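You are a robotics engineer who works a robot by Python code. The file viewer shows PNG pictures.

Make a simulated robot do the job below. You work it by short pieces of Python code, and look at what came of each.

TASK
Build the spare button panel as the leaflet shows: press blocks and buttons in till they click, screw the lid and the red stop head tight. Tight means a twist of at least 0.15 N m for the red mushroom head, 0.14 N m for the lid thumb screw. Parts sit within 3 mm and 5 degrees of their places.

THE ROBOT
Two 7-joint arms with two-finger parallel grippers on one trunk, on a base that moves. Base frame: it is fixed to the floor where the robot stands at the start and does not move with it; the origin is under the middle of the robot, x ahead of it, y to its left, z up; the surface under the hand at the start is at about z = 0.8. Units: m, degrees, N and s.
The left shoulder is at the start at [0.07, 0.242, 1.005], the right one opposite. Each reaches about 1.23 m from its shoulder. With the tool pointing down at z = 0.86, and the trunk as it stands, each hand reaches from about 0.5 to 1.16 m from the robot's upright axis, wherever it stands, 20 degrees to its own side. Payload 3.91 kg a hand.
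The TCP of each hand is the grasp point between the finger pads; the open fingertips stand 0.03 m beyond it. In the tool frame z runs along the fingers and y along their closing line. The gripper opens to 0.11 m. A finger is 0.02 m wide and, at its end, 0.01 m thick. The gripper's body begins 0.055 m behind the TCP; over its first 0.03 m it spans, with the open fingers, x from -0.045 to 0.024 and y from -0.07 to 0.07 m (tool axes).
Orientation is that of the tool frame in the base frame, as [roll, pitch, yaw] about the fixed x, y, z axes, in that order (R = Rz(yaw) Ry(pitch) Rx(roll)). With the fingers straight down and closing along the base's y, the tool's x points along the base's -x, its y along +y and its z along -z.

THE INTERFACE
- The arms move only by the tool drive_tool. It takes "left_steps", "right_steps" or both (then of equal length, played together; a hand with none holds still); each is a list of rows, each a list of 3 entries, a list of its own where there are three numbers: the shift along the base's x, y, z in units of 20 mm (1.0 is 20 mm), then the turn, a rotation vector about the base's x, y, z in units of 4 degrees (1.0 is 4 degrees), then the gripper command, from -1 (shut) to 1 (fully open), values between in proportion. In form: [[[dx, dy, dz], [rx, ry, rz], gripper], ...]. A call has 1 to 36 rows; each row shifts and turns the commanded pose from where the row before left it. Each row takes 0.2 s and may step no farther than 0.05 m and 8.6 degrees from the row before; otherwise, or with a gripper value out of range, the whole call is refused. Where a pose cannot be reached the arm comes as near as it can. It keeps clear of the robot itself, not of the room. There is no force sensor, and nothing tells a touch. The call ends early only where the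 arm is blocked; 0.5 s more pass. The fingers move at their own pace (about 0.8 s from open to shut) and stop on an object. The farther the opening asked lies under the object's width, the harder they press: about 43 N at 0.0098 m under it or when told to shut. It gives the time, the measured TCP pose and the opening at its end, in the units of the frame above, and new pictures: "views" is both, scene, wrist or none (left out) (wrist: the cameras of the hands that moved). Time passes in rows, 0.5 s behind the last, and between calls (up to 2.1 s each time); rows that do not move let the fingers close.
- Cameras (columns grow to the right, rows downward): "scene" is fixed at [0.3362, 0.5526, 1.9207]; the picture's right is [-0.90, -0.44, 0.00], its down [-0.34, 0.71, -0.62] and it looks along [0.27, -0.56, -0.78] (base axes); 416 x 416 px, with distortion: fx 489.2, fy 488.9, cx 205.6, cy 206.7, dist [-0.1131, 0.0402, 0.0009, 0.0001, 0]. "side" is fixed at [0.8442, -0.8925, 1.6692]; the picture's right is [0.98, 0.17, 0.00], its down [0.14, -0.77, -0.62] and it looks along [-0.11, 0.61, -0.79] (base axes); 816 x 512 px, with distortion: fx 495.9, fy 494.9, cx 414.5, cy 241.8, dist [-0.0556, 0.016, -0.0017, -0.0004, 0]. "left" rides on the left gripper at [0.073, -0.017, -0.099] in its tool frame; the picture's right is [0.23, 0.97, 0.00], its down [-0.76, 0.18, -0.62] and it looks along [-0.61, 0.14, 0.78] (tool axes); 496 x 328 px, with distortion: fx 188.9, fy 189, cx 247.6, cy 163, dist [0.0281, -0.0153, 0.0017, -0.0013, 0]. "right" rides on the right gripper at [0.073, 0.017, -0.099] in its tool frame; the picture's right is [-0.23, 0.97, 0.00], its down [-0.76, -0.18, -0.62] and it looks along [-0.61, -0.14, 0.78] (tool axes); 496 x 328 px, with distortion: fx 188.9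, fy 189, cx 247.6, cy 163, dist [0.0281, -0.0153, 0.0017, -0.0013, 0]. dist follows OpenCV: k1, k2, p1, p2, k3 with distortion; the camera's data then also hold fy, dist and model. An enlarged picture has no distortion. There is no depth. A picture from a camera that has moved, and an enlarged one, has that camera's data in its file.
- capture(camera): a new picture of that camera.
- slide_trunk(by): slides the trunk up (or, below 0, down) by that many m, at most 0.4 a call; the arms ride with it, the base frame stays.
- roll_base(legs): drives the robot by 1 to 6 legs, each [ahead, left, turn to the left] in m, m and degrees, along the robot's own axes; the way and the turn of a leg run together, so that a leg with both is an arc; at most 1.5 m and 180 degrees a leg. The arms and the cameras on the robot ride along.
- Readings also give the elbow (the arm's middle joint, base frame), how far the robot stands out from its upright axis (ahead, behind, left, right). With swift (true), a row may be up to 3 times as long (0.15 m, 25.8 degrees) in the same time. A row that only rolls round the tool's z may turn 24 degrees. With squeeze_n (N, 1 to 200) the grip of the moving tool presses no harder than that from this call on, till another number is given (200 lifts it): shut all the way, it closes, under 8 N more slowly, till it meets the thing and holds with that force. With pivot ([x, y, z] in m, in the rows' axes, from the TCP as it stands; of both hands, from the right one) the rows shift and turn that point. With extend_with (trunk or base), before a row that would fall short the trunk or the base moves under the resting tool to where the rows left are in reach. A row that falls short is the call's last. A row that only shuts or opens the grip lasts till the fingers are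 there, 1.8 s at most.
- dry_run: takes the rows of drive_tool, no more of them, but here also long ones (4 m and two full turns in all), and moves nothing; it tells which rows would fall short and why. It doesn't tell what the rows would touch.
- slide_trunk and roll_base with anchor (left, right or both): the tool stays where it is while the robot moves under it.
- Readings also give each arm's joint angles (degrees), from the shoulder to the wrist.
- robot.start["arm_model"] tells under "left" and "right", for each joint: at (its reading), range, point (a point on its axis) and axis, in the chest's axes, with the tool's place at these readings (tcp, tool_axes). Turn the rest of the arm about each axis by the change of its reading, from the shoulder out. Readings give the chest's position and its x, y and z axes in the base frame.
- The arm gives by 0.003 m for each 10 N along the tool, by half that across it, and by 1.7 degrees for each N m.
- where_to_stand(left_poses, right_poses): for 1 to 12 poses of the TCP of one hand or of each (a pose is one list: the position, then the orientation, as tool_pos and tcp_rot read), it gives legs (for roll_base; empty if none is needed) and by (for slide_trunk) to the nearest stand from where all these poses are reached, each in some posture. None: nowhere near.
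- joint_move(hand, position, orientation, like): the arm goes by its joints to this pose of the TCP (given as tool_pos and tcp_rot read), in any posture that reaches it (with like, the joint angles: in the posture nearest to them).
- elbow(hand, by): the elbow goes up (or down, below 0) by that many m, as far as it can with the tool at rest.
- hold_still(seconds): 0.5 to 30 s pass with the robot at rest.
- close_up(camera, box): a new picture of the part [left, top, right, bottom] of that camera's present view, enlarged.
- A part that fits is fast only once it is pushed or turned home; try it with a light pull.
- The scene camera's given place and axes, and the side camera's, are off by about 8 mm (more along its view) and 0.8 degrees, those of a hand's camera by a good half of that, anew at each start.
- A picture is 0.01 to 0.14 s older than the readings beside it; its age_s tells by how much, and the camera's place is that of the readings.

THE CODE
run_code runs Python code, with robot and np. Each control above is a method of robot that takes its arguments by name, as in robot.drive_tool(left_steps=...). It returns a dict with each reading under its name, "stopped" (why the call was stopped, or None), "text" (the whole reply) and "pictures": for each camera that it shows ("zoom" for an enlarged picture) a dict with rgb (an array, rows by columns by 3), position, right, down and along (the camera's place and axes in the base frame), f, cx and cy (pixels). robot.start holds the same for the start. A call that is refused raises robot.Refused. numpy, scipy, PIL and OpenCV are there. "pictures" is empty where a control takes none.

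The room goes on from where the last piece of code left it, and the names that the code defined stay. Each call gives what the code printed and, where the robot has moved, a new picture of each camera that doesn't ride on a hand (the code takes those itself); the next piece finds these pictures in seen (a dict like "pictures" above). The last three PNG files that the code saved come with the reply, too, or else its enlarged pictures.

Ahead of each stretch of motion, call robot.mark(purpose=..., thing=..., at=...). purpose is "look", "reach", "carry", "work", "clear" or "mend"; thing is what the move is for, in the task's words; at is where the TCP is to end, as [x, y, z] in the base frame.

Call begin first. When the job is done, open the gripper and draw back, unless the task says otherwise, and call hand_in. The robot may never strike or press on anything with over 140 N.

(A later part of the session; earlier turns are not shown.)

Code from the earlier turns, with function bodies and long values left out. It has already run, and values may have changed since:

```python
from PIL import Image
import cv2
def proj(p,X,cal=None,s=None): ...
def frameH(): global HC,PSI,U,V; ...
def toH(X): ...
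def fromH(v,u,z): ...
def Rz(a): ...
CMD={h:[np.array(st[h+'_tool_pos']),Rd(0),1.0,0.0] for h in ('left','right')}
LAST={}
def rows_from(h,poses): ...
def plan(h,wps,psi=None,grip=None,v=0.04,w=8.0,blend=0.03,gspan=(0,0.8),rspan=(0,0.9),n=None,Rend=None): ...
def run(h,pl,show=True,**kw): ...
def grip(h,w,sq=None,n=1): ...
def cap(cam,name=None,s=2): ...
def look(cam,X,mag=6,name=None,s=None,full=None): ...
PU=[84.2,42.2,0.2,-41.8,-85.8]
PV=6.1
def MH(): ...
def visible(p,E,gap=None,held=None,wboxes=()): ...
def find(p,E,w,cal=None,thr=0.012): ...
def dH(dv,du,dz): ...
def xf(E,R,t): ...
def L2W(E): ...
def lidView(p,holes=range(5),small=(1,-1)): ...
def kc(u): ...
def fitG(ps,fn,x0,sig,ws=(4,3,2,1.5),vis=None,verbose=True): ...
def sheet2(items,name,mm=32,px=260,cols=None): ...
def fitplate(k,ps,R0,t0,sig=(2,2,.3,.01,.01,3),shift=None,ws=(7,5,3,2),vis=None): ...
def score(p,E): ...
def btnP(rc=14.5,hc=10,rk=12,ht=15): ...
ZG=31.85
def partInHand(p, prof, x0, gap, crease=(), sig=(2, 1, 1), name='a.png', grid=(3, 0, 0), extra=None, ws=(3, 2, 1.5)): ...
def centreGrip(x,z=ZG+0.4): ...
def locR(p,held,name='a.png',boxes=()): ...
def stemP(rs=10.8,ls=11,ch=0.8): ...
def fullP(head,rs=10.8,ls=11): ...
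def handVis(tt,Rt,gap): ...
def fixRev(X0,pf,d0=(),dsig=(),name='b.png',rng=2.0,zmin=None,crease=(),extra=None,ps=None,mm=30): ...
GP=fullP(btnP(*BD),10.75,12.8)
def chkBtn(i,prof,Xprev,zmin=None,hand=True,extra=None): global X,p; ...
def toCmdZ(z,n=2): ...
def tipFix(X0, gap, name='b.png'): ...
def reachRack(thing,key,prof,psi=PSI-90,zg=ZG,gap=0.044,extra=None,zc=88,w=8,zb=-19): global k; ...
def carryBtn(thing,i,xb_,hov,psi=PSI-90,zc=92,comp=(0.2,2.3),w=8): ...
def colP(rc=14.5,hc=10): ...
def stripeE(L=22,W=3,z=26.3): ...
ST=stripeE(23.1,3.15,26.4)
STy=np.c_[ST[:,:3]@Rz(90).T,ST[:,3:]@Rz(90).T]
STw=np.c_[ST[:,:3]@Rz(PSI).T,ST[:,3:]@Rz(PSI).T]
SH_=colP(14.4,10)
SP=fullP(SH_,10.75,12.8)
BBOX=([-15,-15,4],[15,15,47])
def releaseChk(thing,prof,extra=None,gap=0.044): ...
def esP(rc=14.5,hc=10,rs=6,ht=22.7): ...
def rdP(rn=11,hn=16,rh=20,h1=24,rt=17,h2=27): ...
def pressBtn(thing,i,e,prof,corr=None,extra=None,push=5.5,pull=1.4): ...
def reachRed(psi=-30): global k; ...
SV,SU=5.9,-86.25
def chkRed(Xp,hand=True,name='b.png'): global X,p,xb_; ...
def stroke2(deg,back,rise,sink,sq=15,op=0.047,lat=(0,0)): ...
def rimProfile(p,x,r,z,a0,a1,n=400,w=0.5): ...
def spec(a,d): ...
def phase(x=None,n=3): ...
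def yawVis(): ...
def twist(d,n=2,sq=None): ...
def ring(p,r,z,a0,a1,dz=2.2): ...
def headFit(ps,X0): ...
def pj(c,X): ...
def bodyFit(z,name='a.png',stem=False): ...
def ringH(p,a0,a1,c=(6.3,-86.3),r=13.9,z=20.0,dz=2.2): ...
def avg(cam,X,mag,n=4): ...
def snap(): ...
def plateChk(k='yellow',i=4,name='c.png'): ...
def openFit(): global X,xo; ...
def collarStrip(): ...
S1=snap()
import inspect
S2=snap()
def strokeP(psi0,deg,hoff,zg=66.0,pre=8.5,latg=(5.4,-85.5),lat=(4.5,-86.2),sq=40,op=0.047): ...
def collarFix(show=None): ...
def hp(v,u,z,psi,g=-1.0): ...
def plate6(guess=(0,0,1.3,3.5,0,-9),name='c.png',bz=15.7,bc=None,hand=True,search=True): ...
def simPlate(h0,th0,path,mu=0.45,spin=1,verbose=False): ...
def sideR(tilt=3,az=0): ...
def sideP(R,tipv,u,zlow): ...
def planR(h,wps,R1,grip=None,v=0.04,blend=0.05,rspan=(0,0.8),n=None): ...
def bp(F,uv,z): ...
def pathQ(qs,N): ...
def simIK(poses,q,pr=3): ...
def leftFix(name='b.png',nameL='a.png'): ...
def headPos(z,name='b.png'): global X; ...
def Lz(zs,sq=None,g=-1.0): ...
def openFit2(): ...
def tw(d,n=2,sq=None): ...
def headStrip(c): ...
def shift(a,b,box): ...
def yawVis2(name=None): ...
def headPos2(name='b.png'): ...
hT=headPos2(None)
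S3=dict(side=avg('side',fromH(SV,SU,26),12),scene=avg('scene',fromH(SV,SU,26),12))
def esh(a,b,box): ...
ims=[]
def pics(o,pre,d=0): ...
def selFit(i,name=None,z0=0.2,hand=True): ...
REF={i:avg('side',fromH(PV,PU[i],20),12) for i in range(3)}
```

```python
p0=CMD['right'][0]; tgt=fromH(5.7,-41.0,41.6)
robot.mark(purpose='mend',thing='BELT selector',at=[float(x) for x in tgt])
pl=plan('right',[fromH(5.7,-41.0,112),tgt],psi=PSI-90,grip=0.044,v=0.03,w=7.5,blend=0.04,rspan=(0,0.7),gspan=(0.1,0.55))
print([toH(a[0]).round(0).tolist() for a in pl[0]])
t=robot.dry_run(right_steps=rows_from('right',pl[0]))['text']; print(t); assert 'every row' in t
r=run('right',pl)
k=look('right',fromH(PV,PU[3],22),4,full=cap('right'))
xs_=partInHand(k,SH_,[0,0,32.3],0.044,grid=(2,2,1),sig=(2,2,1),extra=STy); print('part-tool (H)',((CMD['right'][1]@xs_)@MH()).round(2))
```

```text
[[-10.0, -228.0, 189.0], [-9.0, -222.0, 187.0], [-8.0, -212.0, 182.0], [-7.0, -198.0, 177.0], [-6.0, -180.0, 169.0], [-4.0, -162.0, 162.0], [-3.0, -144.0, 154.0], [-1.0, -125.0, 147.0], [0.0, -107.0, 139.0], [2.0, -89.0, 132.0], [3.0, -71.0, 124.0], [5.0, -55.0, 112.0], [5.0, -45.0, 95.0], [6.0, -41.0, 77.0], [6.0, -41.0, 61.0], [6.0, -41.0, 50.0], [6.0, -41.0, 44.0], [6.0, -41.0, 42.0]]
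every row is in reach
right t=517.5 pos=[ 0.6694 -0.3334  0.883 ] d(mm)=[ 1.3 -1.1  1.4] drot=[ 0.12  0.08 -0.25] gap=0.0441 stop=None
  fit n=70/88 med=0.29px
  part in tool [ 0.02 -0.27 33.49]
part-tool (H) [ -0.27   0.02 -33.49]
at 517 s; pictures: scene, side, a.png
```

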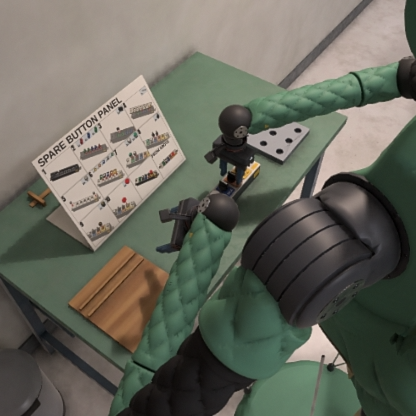

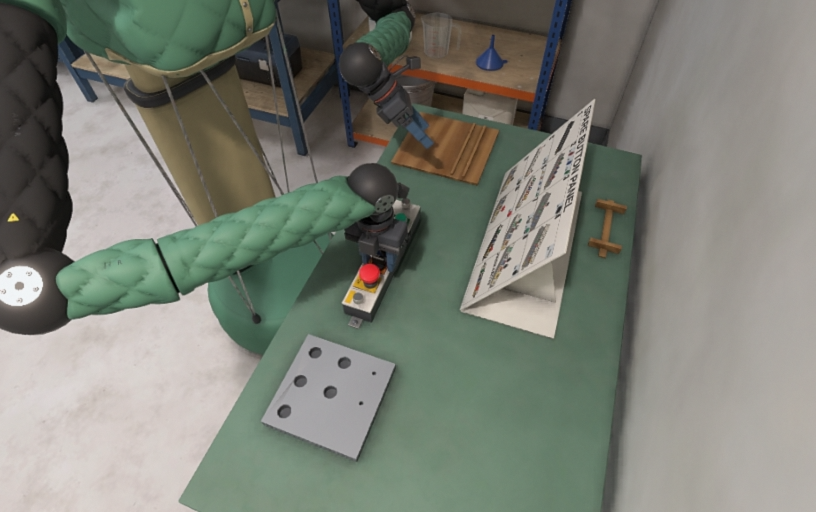

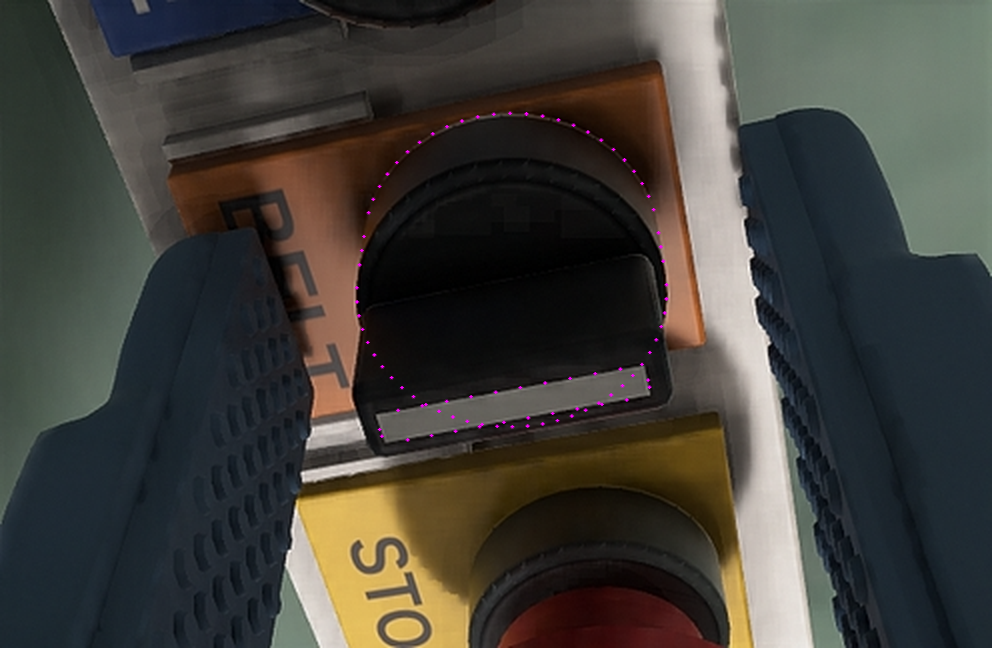

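```python
p0,R,g,ps=CMD['right']; pS=p0+dH(-0.2,0,-1.1)
r=run('right',([(pS,R,g),(pS,R,-1.0)],ps),squeeze_n=200)
poses=[(pS+dH(a,b,z),R,-1.0) for a,b,z in ((0.1,0.2,1.5),(0.3,0.4,5),(0.3,0.4,10),(0.3,0.4,16),(0.2,0.3,23),(0.1,0.1,29),(0,0,31),(0,-0.1,29),(0,-0.1,23),(0,-0.1,18),(0,-0.1,16))]
r=run('right',(poses,ps))
k=look('right',CMD['right'][0]+[0,0,-0.022],3.5,full=cap('right'))
xb_=partInHand(k,SH_,[0,0,32.4],0.029,grid=(1,0,1),sig=(2,1,1),extra=STy)
o=selFit(3,'b.png',z0=16)
look('side',fromH(PV,PU[3],22),9,name='c.png',full=cap('side'));
```

```text
right t=518.5 pos=[ 0.6696 -0.3339  0.8803] d(mm)=[ 1.7 -1.7 -0.2] drot=[0.02 0.1  0.15] gap=0.0273 stop=None
right t=521.0 pos=[ 0.6698 -0.3345  0.8963] d(mm)=[ 1.9 -2.2 -0.2] drot=[-0.05  0.31  0.25] gap=0.0273 stop=None
  fit n=57/71 med=0.33px
  part in tool [ 0.4  -0.02 31.71]
  fit n=19/19 med=0.06px
  selector 3 off [ 1.28 -0.9  15.48] yaw -0.35
at 521 s; pictures: scene, side, a.png, b.png, c.png
```

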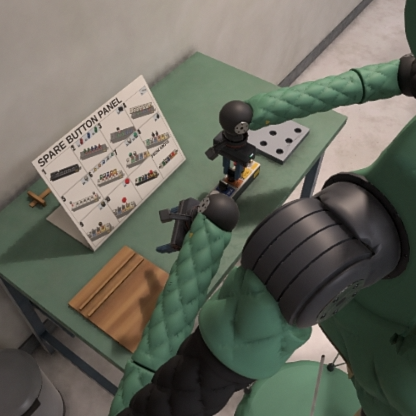

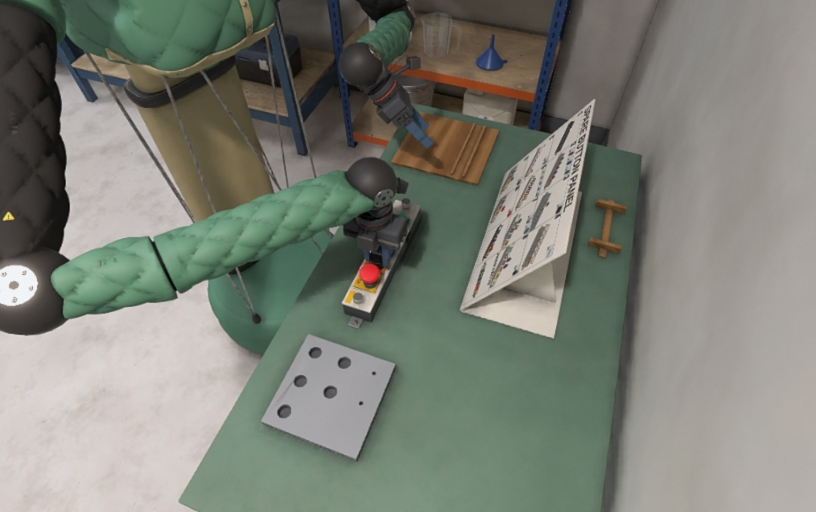

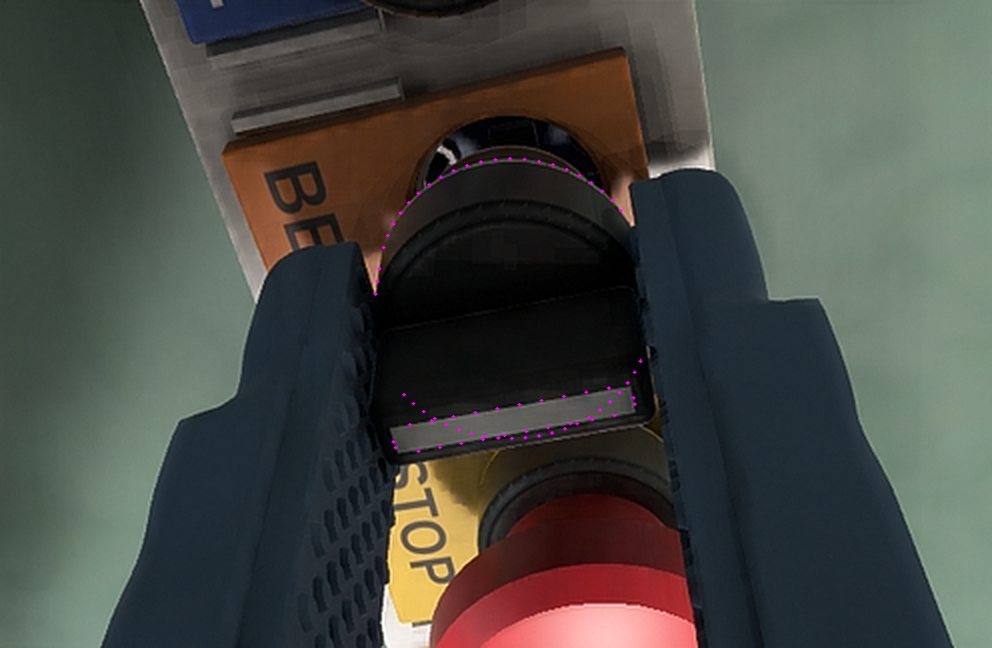

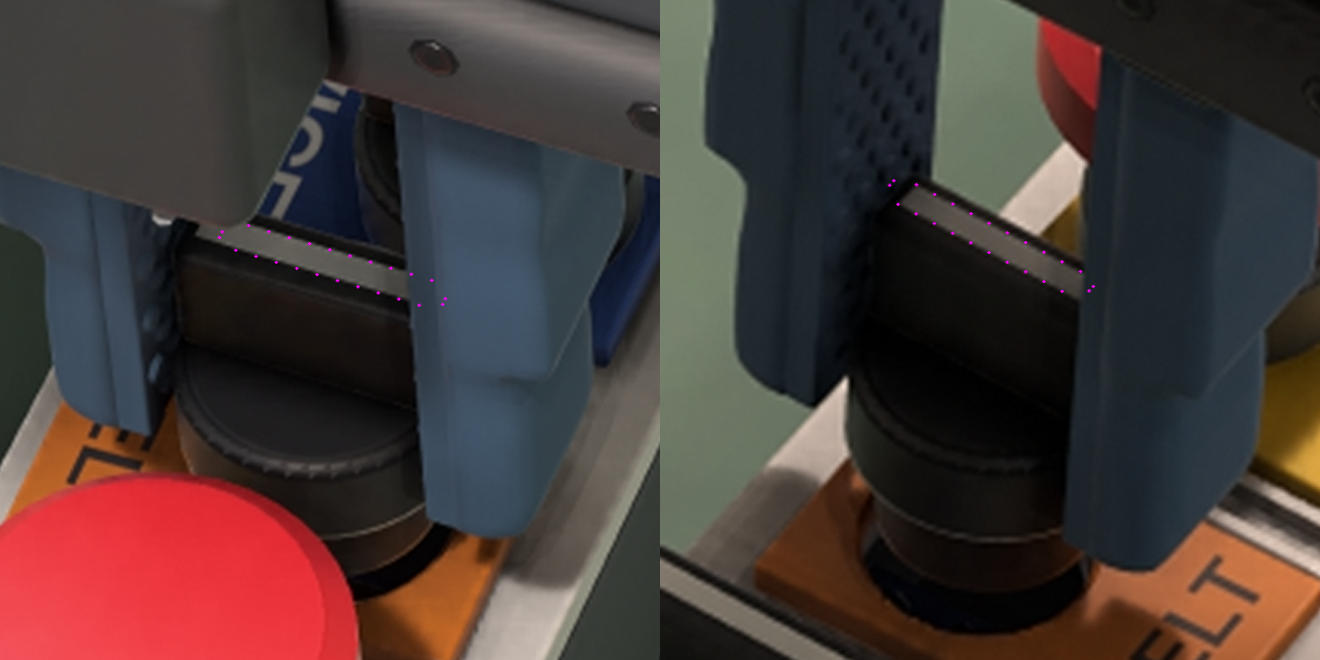

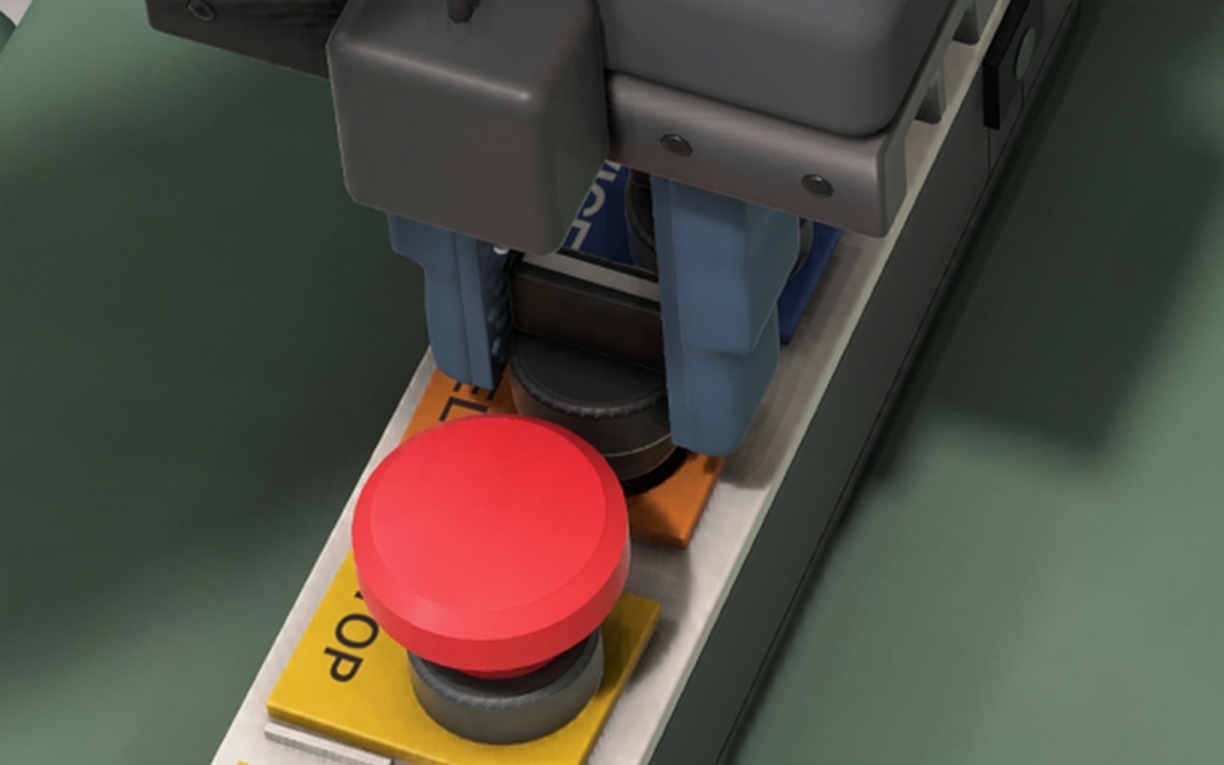

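```python
e=chkBtn(3,SP,fromH(PV,PU[3]-0.8,9.2+15.5),extra=lambda q:STw)
```

```text
locate n=73/82 med=0.40px shift=[-1.38 -0.09  0.92]
  part at H [  5.42 -42.55  25.04] yaw -89.75 tilt [0.04 0.21]  tool-cmd [ 0.06 -1.85  0.25]
  hand cam off [-0.68 -0.75 15.84]
  fit n=94/132 med=0.42px
  fixed cams: at [  5.14 -42.6   24.85] dims []
  off [-0.96 -0.8  15.65] cmd z 15.59
at 521 s; pictures: a.png, b.png
```

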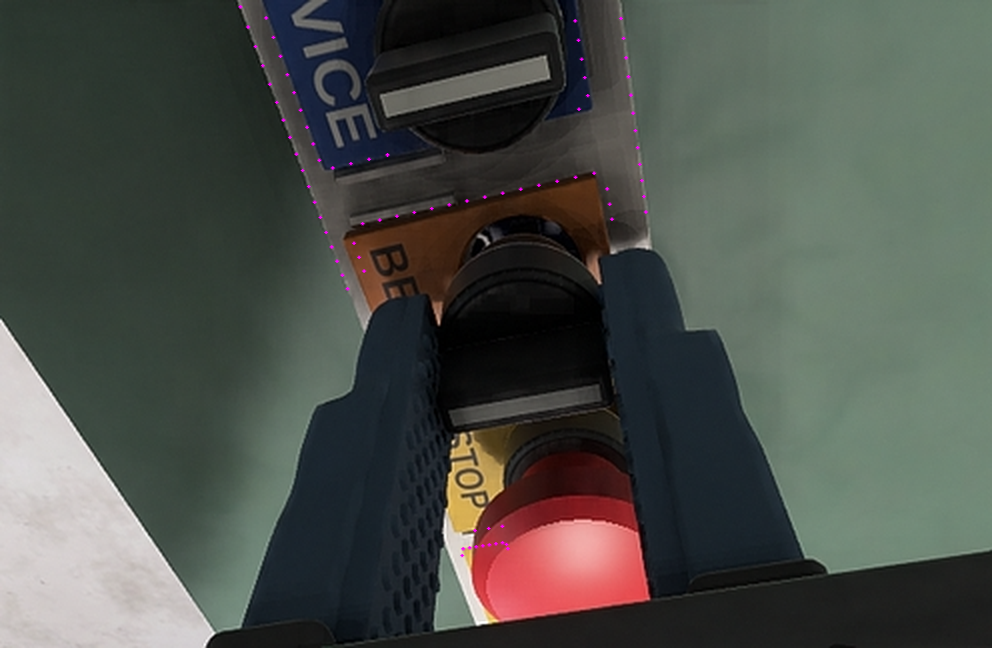

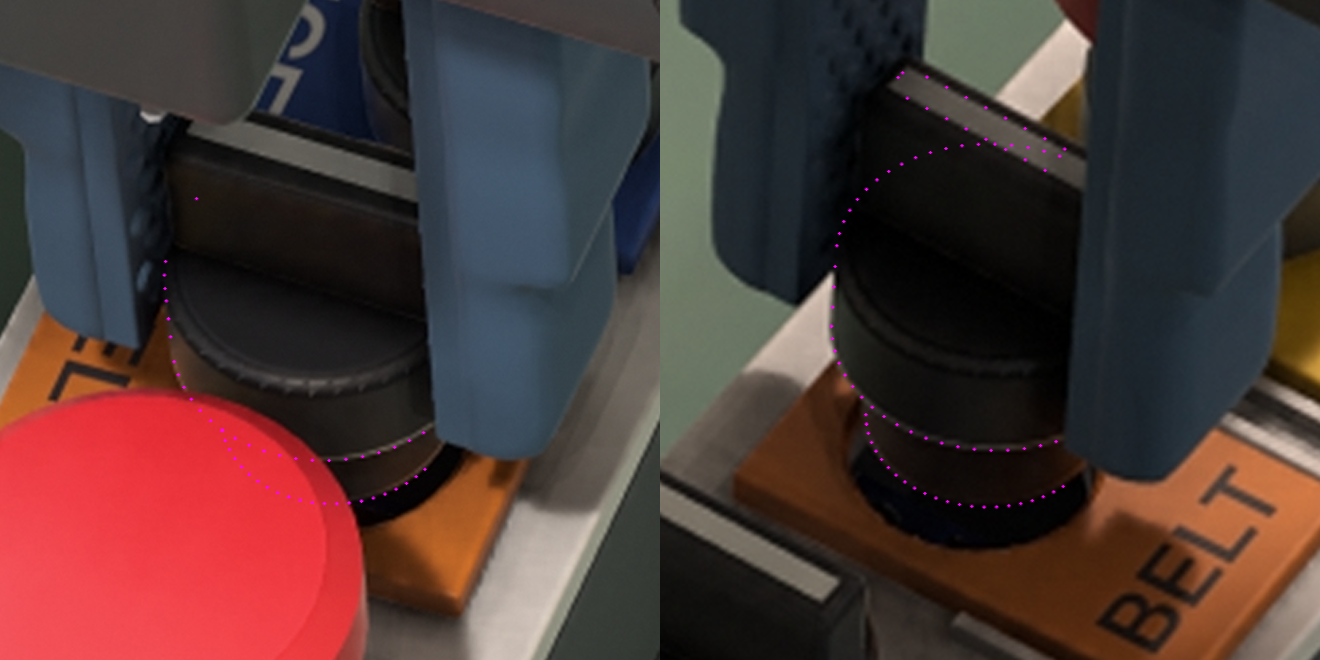

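```python
p0,R,g,ps=CMD['right']; z0=e[2]; pSeat=p0+dH(0.7,0.3,-z0)
robot.mark(purpose='work',thing='BELT selector',at=[float(a) for a in pSeat])
r=run('right',([(pSeat+dH(0,0,z),R,-1.0) for z in (14,11.5,8.5,5.5,2.5,0,-2,-4,-5.8,-6.6)],ps)); mP=np.array(r['right_tool_pos'])
e1=chkBtn(3,SH_,fromH(PV,PU[3]-0.5,9.3),zmin=-0.01,hand=False,extra=lambda q:STw)
S4=dict(side=avg('side',fromH(SV,SU,26),12),scene=avg('scene',fromH(SV,SU,26),12))
def cmpSel(Sa,Sb): 
    for k,n,b in (('scene','stripe',(75,262,140,308)),('scene','collar',(60,360,150,402))):
        try: print(' ',k,n,esh(Sa[k],Sb[k],b))
        except Exception: print(' ',k,n,'fail')
cmpSel(S2,S4)
```

```text
right t=523.2 pos=[ 0.6689 -0.3333  0.8813] d(mm)=[ 0.3 -1.2  7. ] drot=[-0.05  0.31  0.25] gap=0.0273 stop=None
  fit n=63/91 med=0.33px
  fixed cams: at [  6.15 -42.03   9.7 ] dims []
  off [ 0.05 -0.23  0.5 ] cmd z -6.66
  scene stripe (array([3.87, 2.1 ], dtype=float32), 0.95)
  scene collar fail
at 523 s; pictures: scene, side, b.png
```

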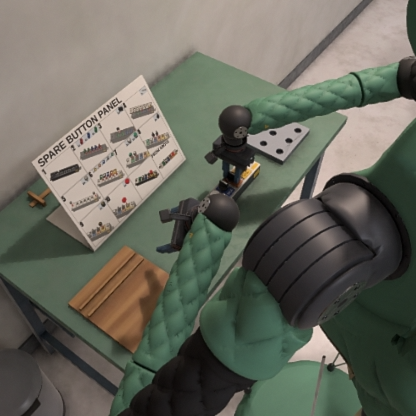

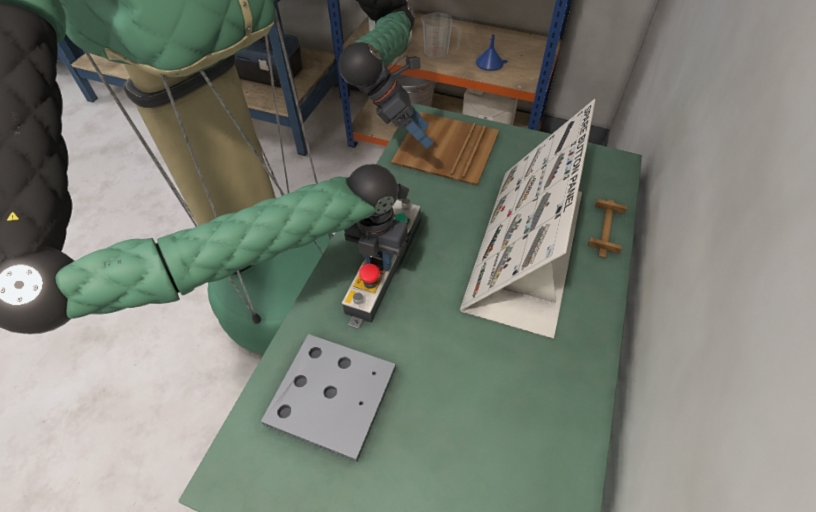

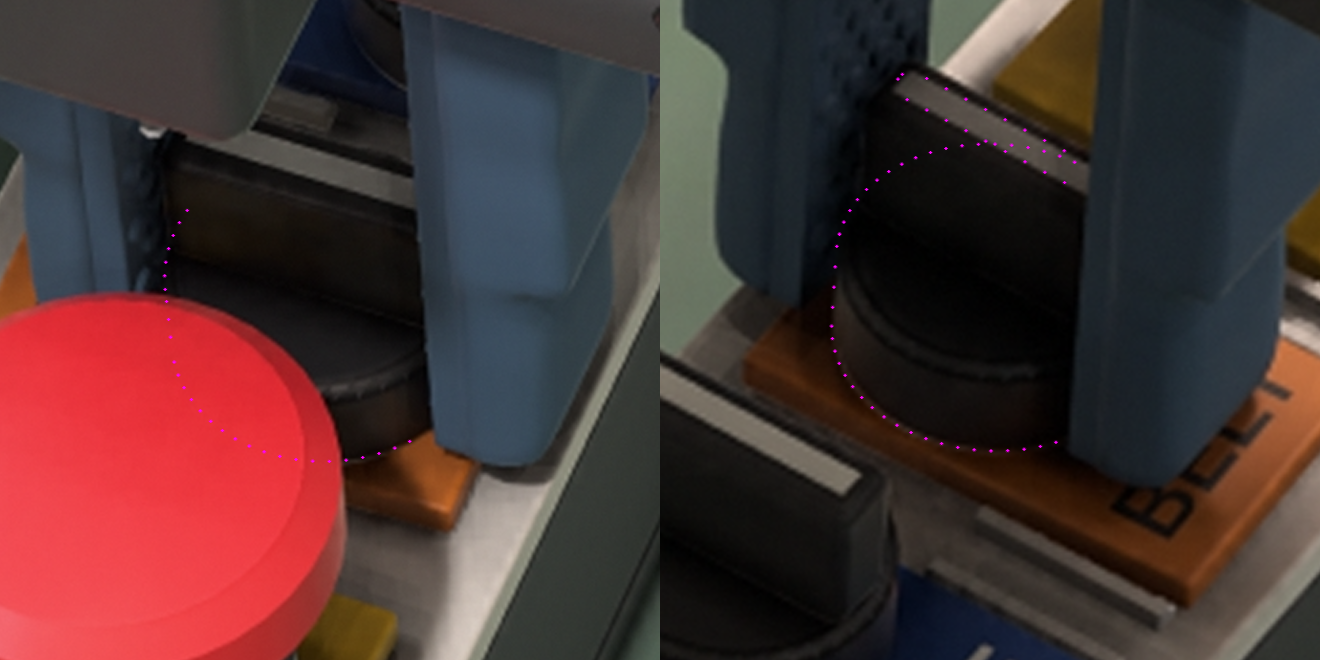

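```python
r=run('right',([(pSeat+dH(0,0,z),R,-1.0) for z in (-4.5,-2,-1.0)],ps))
r=run('right',([(pSeat+dH(0,0,z),R,-1.0) for z in (0.4,1.8,3.0)],ps),squeeze_n=2.5); print('hand rose',(toH(np.array(r['right_tool_pos']))-toH(mP)).round(2))
S5=dict(side=avg('side',fromH(SV,SU,26),12),scene=avg('scene',fromH(SV,SU,26),12))
def perp(Sa,Sb):
    s,cc=esh(Sa['scene'],Sb['scene'],(75,262,125,300)); return round(float(s@[-0.466,0.885]),2),cc
print('stripe across: latched->pressed',perp(S2,S4),'latched->pulled',perp(S2,S5),'latched->loose',perp(S2,S3))
k=look('right',CMD['right'][0]+[0,0,-0.022],3.5,full=cap('right'))
x2=partInHand(k,SH_,xb_+[0,0,2],0.029,grid=(1,0,2),sig=(2,1,1),extra=STy); print('slid',(x2-xb_).round(2))
```

```text
right t=523.9 pos=[ 0.6689 -0.3333  0.8813] d(mm)=[ 0.3 -1.2  1.4] drot=[0.03 0.2  0.25] gap=0.0273 stop=None
right t=524.7 pos=[ 0.6689 -0.3332  0.8813] d(mm)=[ 0.3 -1.1 -2.6] drot=[-0.1   0.02  0.25] gap=0.0282 stop=None
hand rose [-0.02  0.1   0.  ]
stripe across: latched->pressed (0.02, 0.95) latched->pulled (0.01, 0.95) latched->loose (1.16, 0.97)
  fit n=62/71 med=0.48px
  part in tool [ 0.14  0.03 31.91]
slid [-0.25  0.06  0.2 ]
at 525 s; pictures: scene, side, a.png
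```

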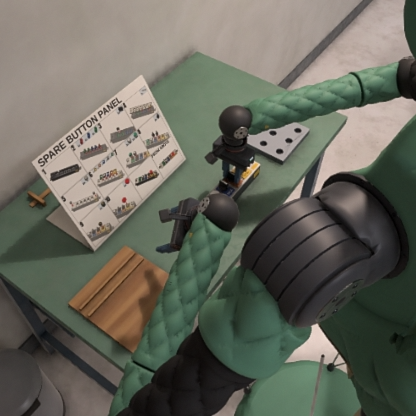

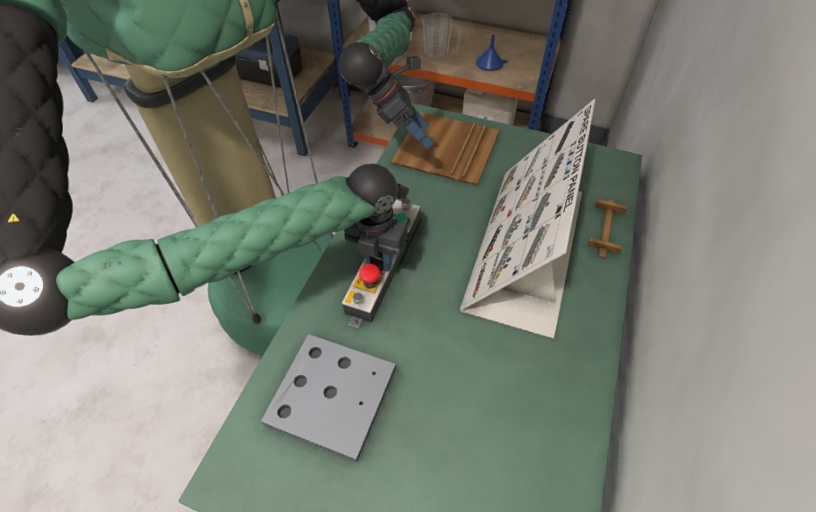

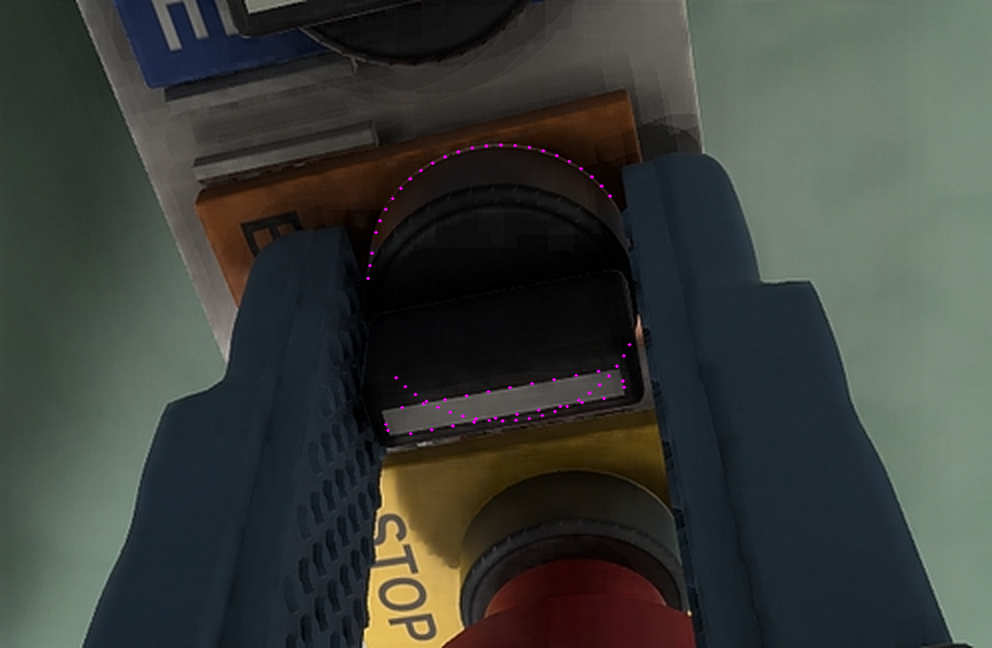

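```python
endR=fromH(-50,-200,185)
robot.mark(purpose='clear',thing='BELT selector',at=[float(x) for x in endR])
grip('right',0.044,sq=200); p0=CMD['right'][0]
pl=plan('right',[p0+dH(0,0,85),endR],grip=0.08,v=0.034,blend=0.03,gspan=(0.45,0.9))
print([toH(a[0]).round(0).tolist() for a in pl[0]])
t=robot.dry_run(right_steps=rows_from('right',pl[0]))['text']; assert 'every row' in t,t
r=run('right',pl)
S6=dict(side=avg('side',fromH(SV,SU,26),12),scene=avg('scene',fromH(SV,SU,26),12))
print('BELT vs latched',perp(S2,S6),esh(S2['scene'],S6['scene'],(60,252,160,320)))
o2=selFit(2); o3=selFit(3); h3=headPos2(None); print('head',(h3-hT).round(2))
NOW={i:avg('side',fromH(PV,PU[i],20),12) for i in range(3)}
for i in range(3):
    u_,v_=proj(NOW[i],fromH(PV,PU[i],24 if i<2 else 34),None,1).astype(int); print(i,esh(REF[i],NOW[i],(u_-80,v_-60,u_+80,v_+60)))
look('side',fromH(0,0,10),3.4,name='a.png',full=cap('side')); look('right',fromH(0,0,10),2.0,name='b.png',full=cap('right'));
```

```text
right t=525.5 pos=[ 0.6712 -0.3328  0.884 ] d(mm)=[ 2.6 -0.7  0.1] drot=[-0.2   0.03  0.05] gap=0.0445 stop=None
[[6.0, -41.0, 49.0], [6.0, -41.0, 66.0], [6.0, -41.0, 94.0], [4.0, -48.0, 124.0], [-5.0, -72.0, 140.0], [-15.0, -100.0, 150.0], [-24.0, -127.0, 159.0], [-34.0, -155.0, 169.0], [-43.0, -180.0, 178.0], [-48.0, -195.0, 183.0], [-50.0, -200.0, 185.0]]
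right t=528.6 pos=[ 0.5859 -0.4814  1.0261] d(mm)=[-0.1 -2.   1.1] drot=[ 0.15 -0.33  0.05] gap=0.0809 stop=None
BELT vs latched (-0.4, 0.88) (array([-0.15, -0.52], dtype=float32), 0.84)
  fit n=48/48 med=0.16px
  selector 2 off [-0.13 -0.6  -0.04] yaw -0.18
  fit n=48/48 med=0.13px
  selector 3 off [-0.14 -0.52  0.07] yaw -0.44
  fit n=411/424 med=0.24px
head [0.01 0.01 0.01]
0 (array([-0.01,  0.  ], dtype=float32), 1.0)
1 (array([ 0.02, -0.01], dtype=float32), 1.0)
2 (array([-0.02, -0.01], dtype=float32), 1.0)
at 529 s; pictures: scene, side, a.png, b.png
```

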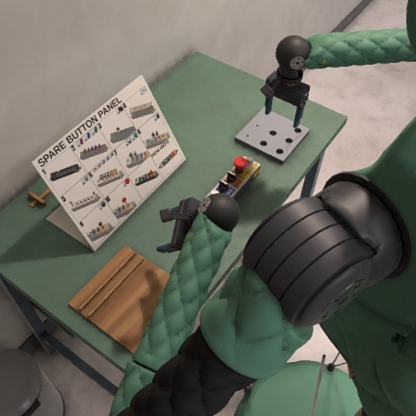

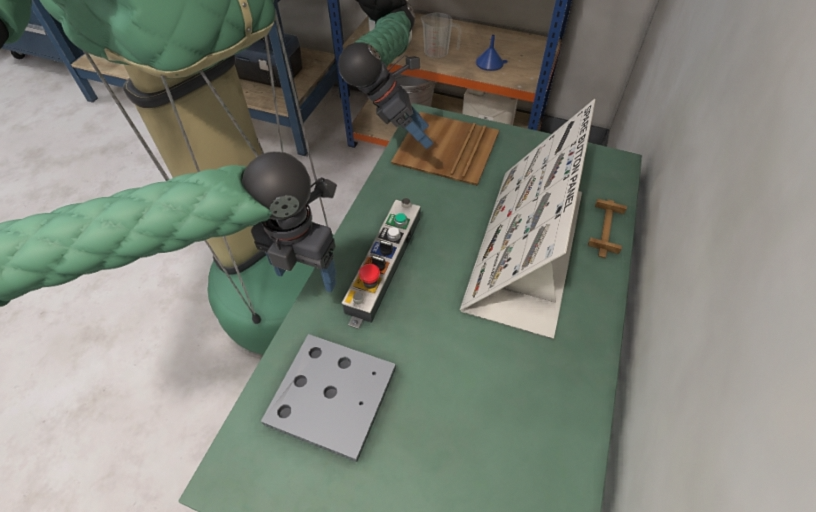

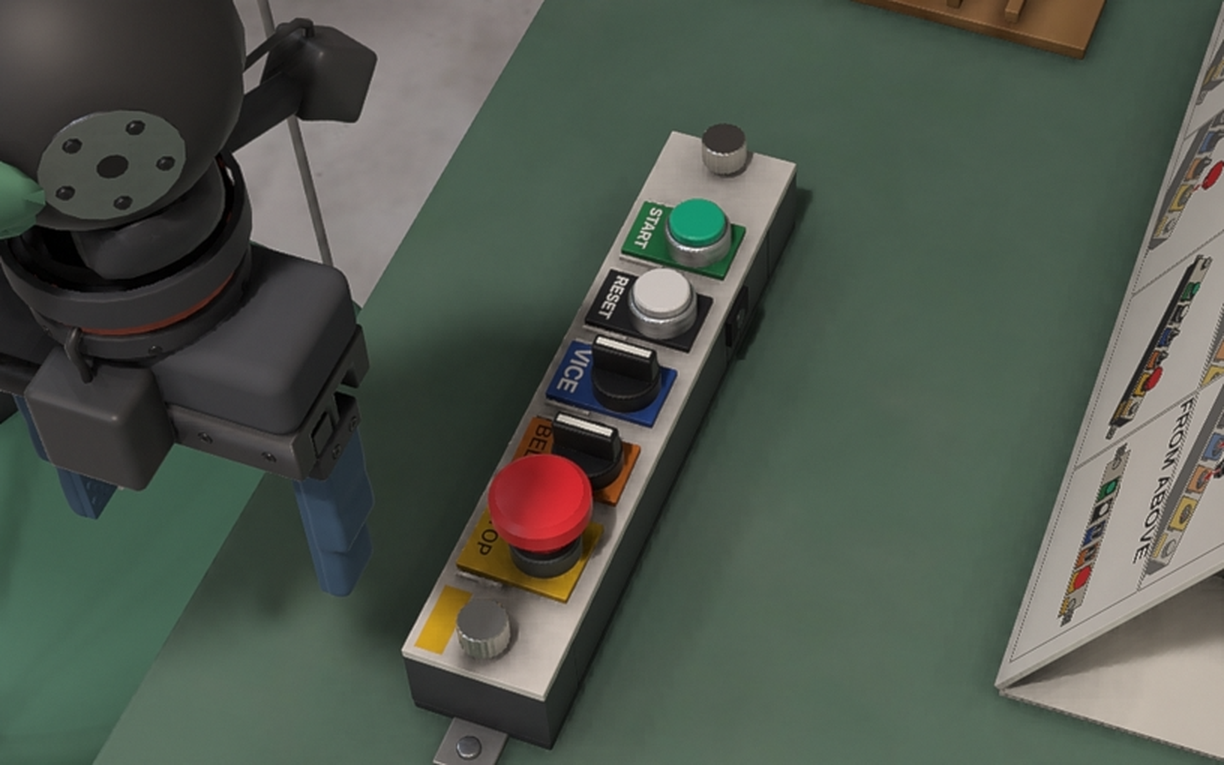

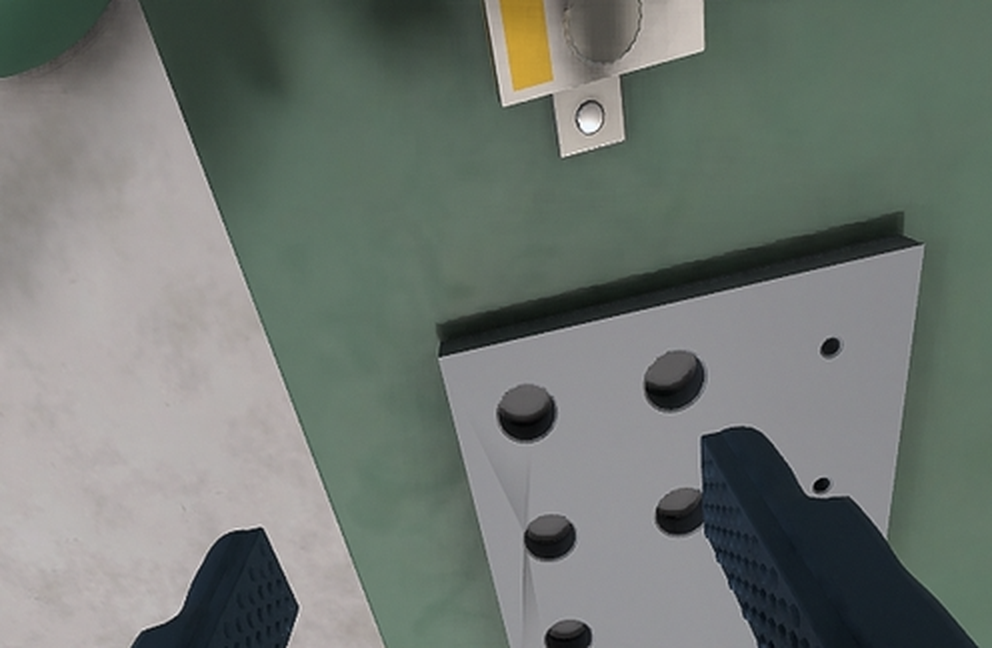

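```python
def lidLocal(uc,half=14):
    ps=[avg('side',fromH(0,uc,8),12,2),avg('scene',fromH(0,uc,8),12,2)]; out=[]
    for q in ps:
        E=L2W(lidView(q,[],small=())); H=(E[:,:3]-HC)@MH()*1000; E=E[(abs(H[:,1]-uc)<half)&(abs(H[:,0])>28)&(H[:,2]>-5)]; H=(E[:,:3]-HC)@MH()*1000
        for s in (1,-1):
            e=E[H[:,0]*s>0]; e=e[visible(q,e)]
            if len(e)<3: out.append(np.nan); continue
            ok,qq,n,wt=find(q,e,3); uv=proj(q,e[:,:3],None,1); d=((qq-uv)*n).sum(1); j=((proj(q,e[:,:3]+[0,0,.001],None,1)-uv)*n).sum(1)
            out.append(np.median((d/j)[ok]) if ok.sum()>2 else np.nan)
    return np.round(out,2)
for u_ in (-105,-65,-42,-21,0,21): print(u_,lidLocal(u_))
for k_,i in (('yellow',4),('orange',3),('blue',2)):
    X0=fromH(PV-7,PU[i],9.2); ps=[avg('side',X0,12,2),avg('scene',X0,12,2)]
    def vis(q,E):
        H=(E[:,:3]-HC)@MH()*1000; return visible(q,E,wboxes=[([-9,u-15,9.3],[21,u+15,36]) for u in PU]+[([-15,-107,37],[27,-65,50])])&(np.hypot(H[:,0]-PV,H[:,1]-PU[i])>14)
    R_,t_,it=fitplate(k_,ps,MH(),X0+dH(0,-0.5,0),sig=(1,1,1,.01,.01,2),ws=(4,3,2,1.5),vis=vis); print('   hole off',(toH(t_+R_[:,0]*0.007)-[PV,PU[i],9.2]).round(2),'yaw',round(np.degrees(np.arctan2(R_[1,0],R_[0,0]))-PSI,2))
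```

```text
-105 [ 1.55  0.76 -0.28 -0.16]
-65 [1.37 0.64 0.02 0.59]
-42 [ 1.1   0.54 -0.05  0.55]
-21 [1.17 0.52 0.06 0.59]
0 [0.45 0.19 0.06 0.61]
21 [0.96 0.33 0.05  nan]
  fit n=48/50 med=0.40px
   yellow [-0.19 -0.15  0.36 -0.    0.   -0.85  0.    0.    0.  ] t [ 0.6537 -0.3759  0.8496] up -10.7 n [0. 0. 1.]
   hole off [-0.16 -0.78  0.36] yaw -0.85
  fit n=41/41 med=0.30px
   orange [ 0.42  0.01  0.28 -0.    0.    1.42  0.    0.    0.  ] t [ 0.6618 -0.3324  0.8495] up -8.4 n [0. 0. 1.]
   hole off [ 0.41 -0.25  0.28] yaw 1.42
  fit n=41/48 med=0.32px
   blue [-0.04 -0.39  0.3  -0.   -0.    0.14  0.    0.    0.  ] t [ 0.6685 -0.2914  0.8495] up -9.7 n [-0.  0.  1.]
   hole off [ 0.02 -0.87  0.3 ] yaw 0.14
at 529 s; pictures: 2039_zoom.png, 2041_zoom.png, 2042_zoom.png
```

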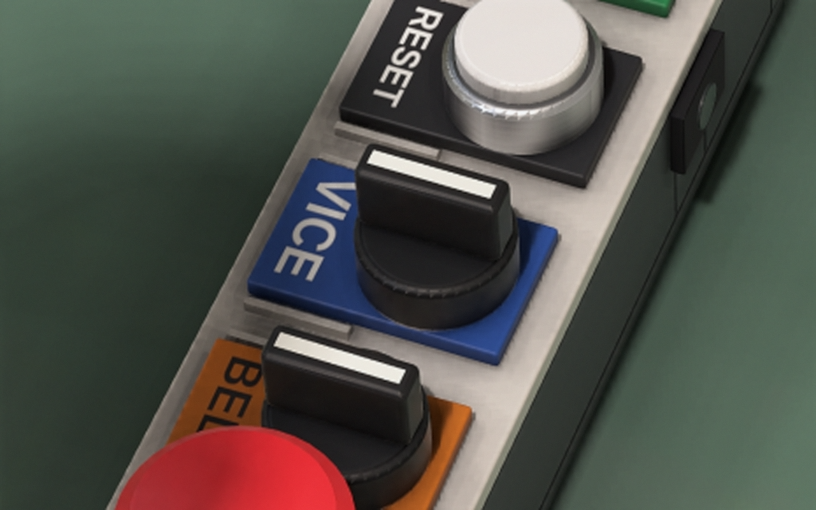

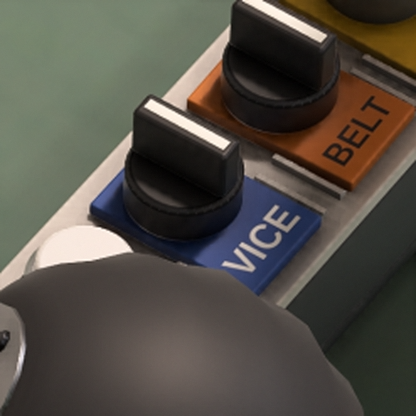

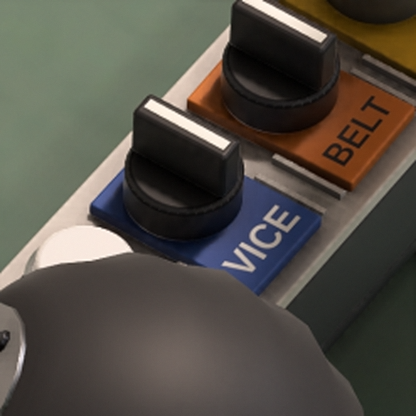

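Request:
hand_in()

```text
Handed in.
```

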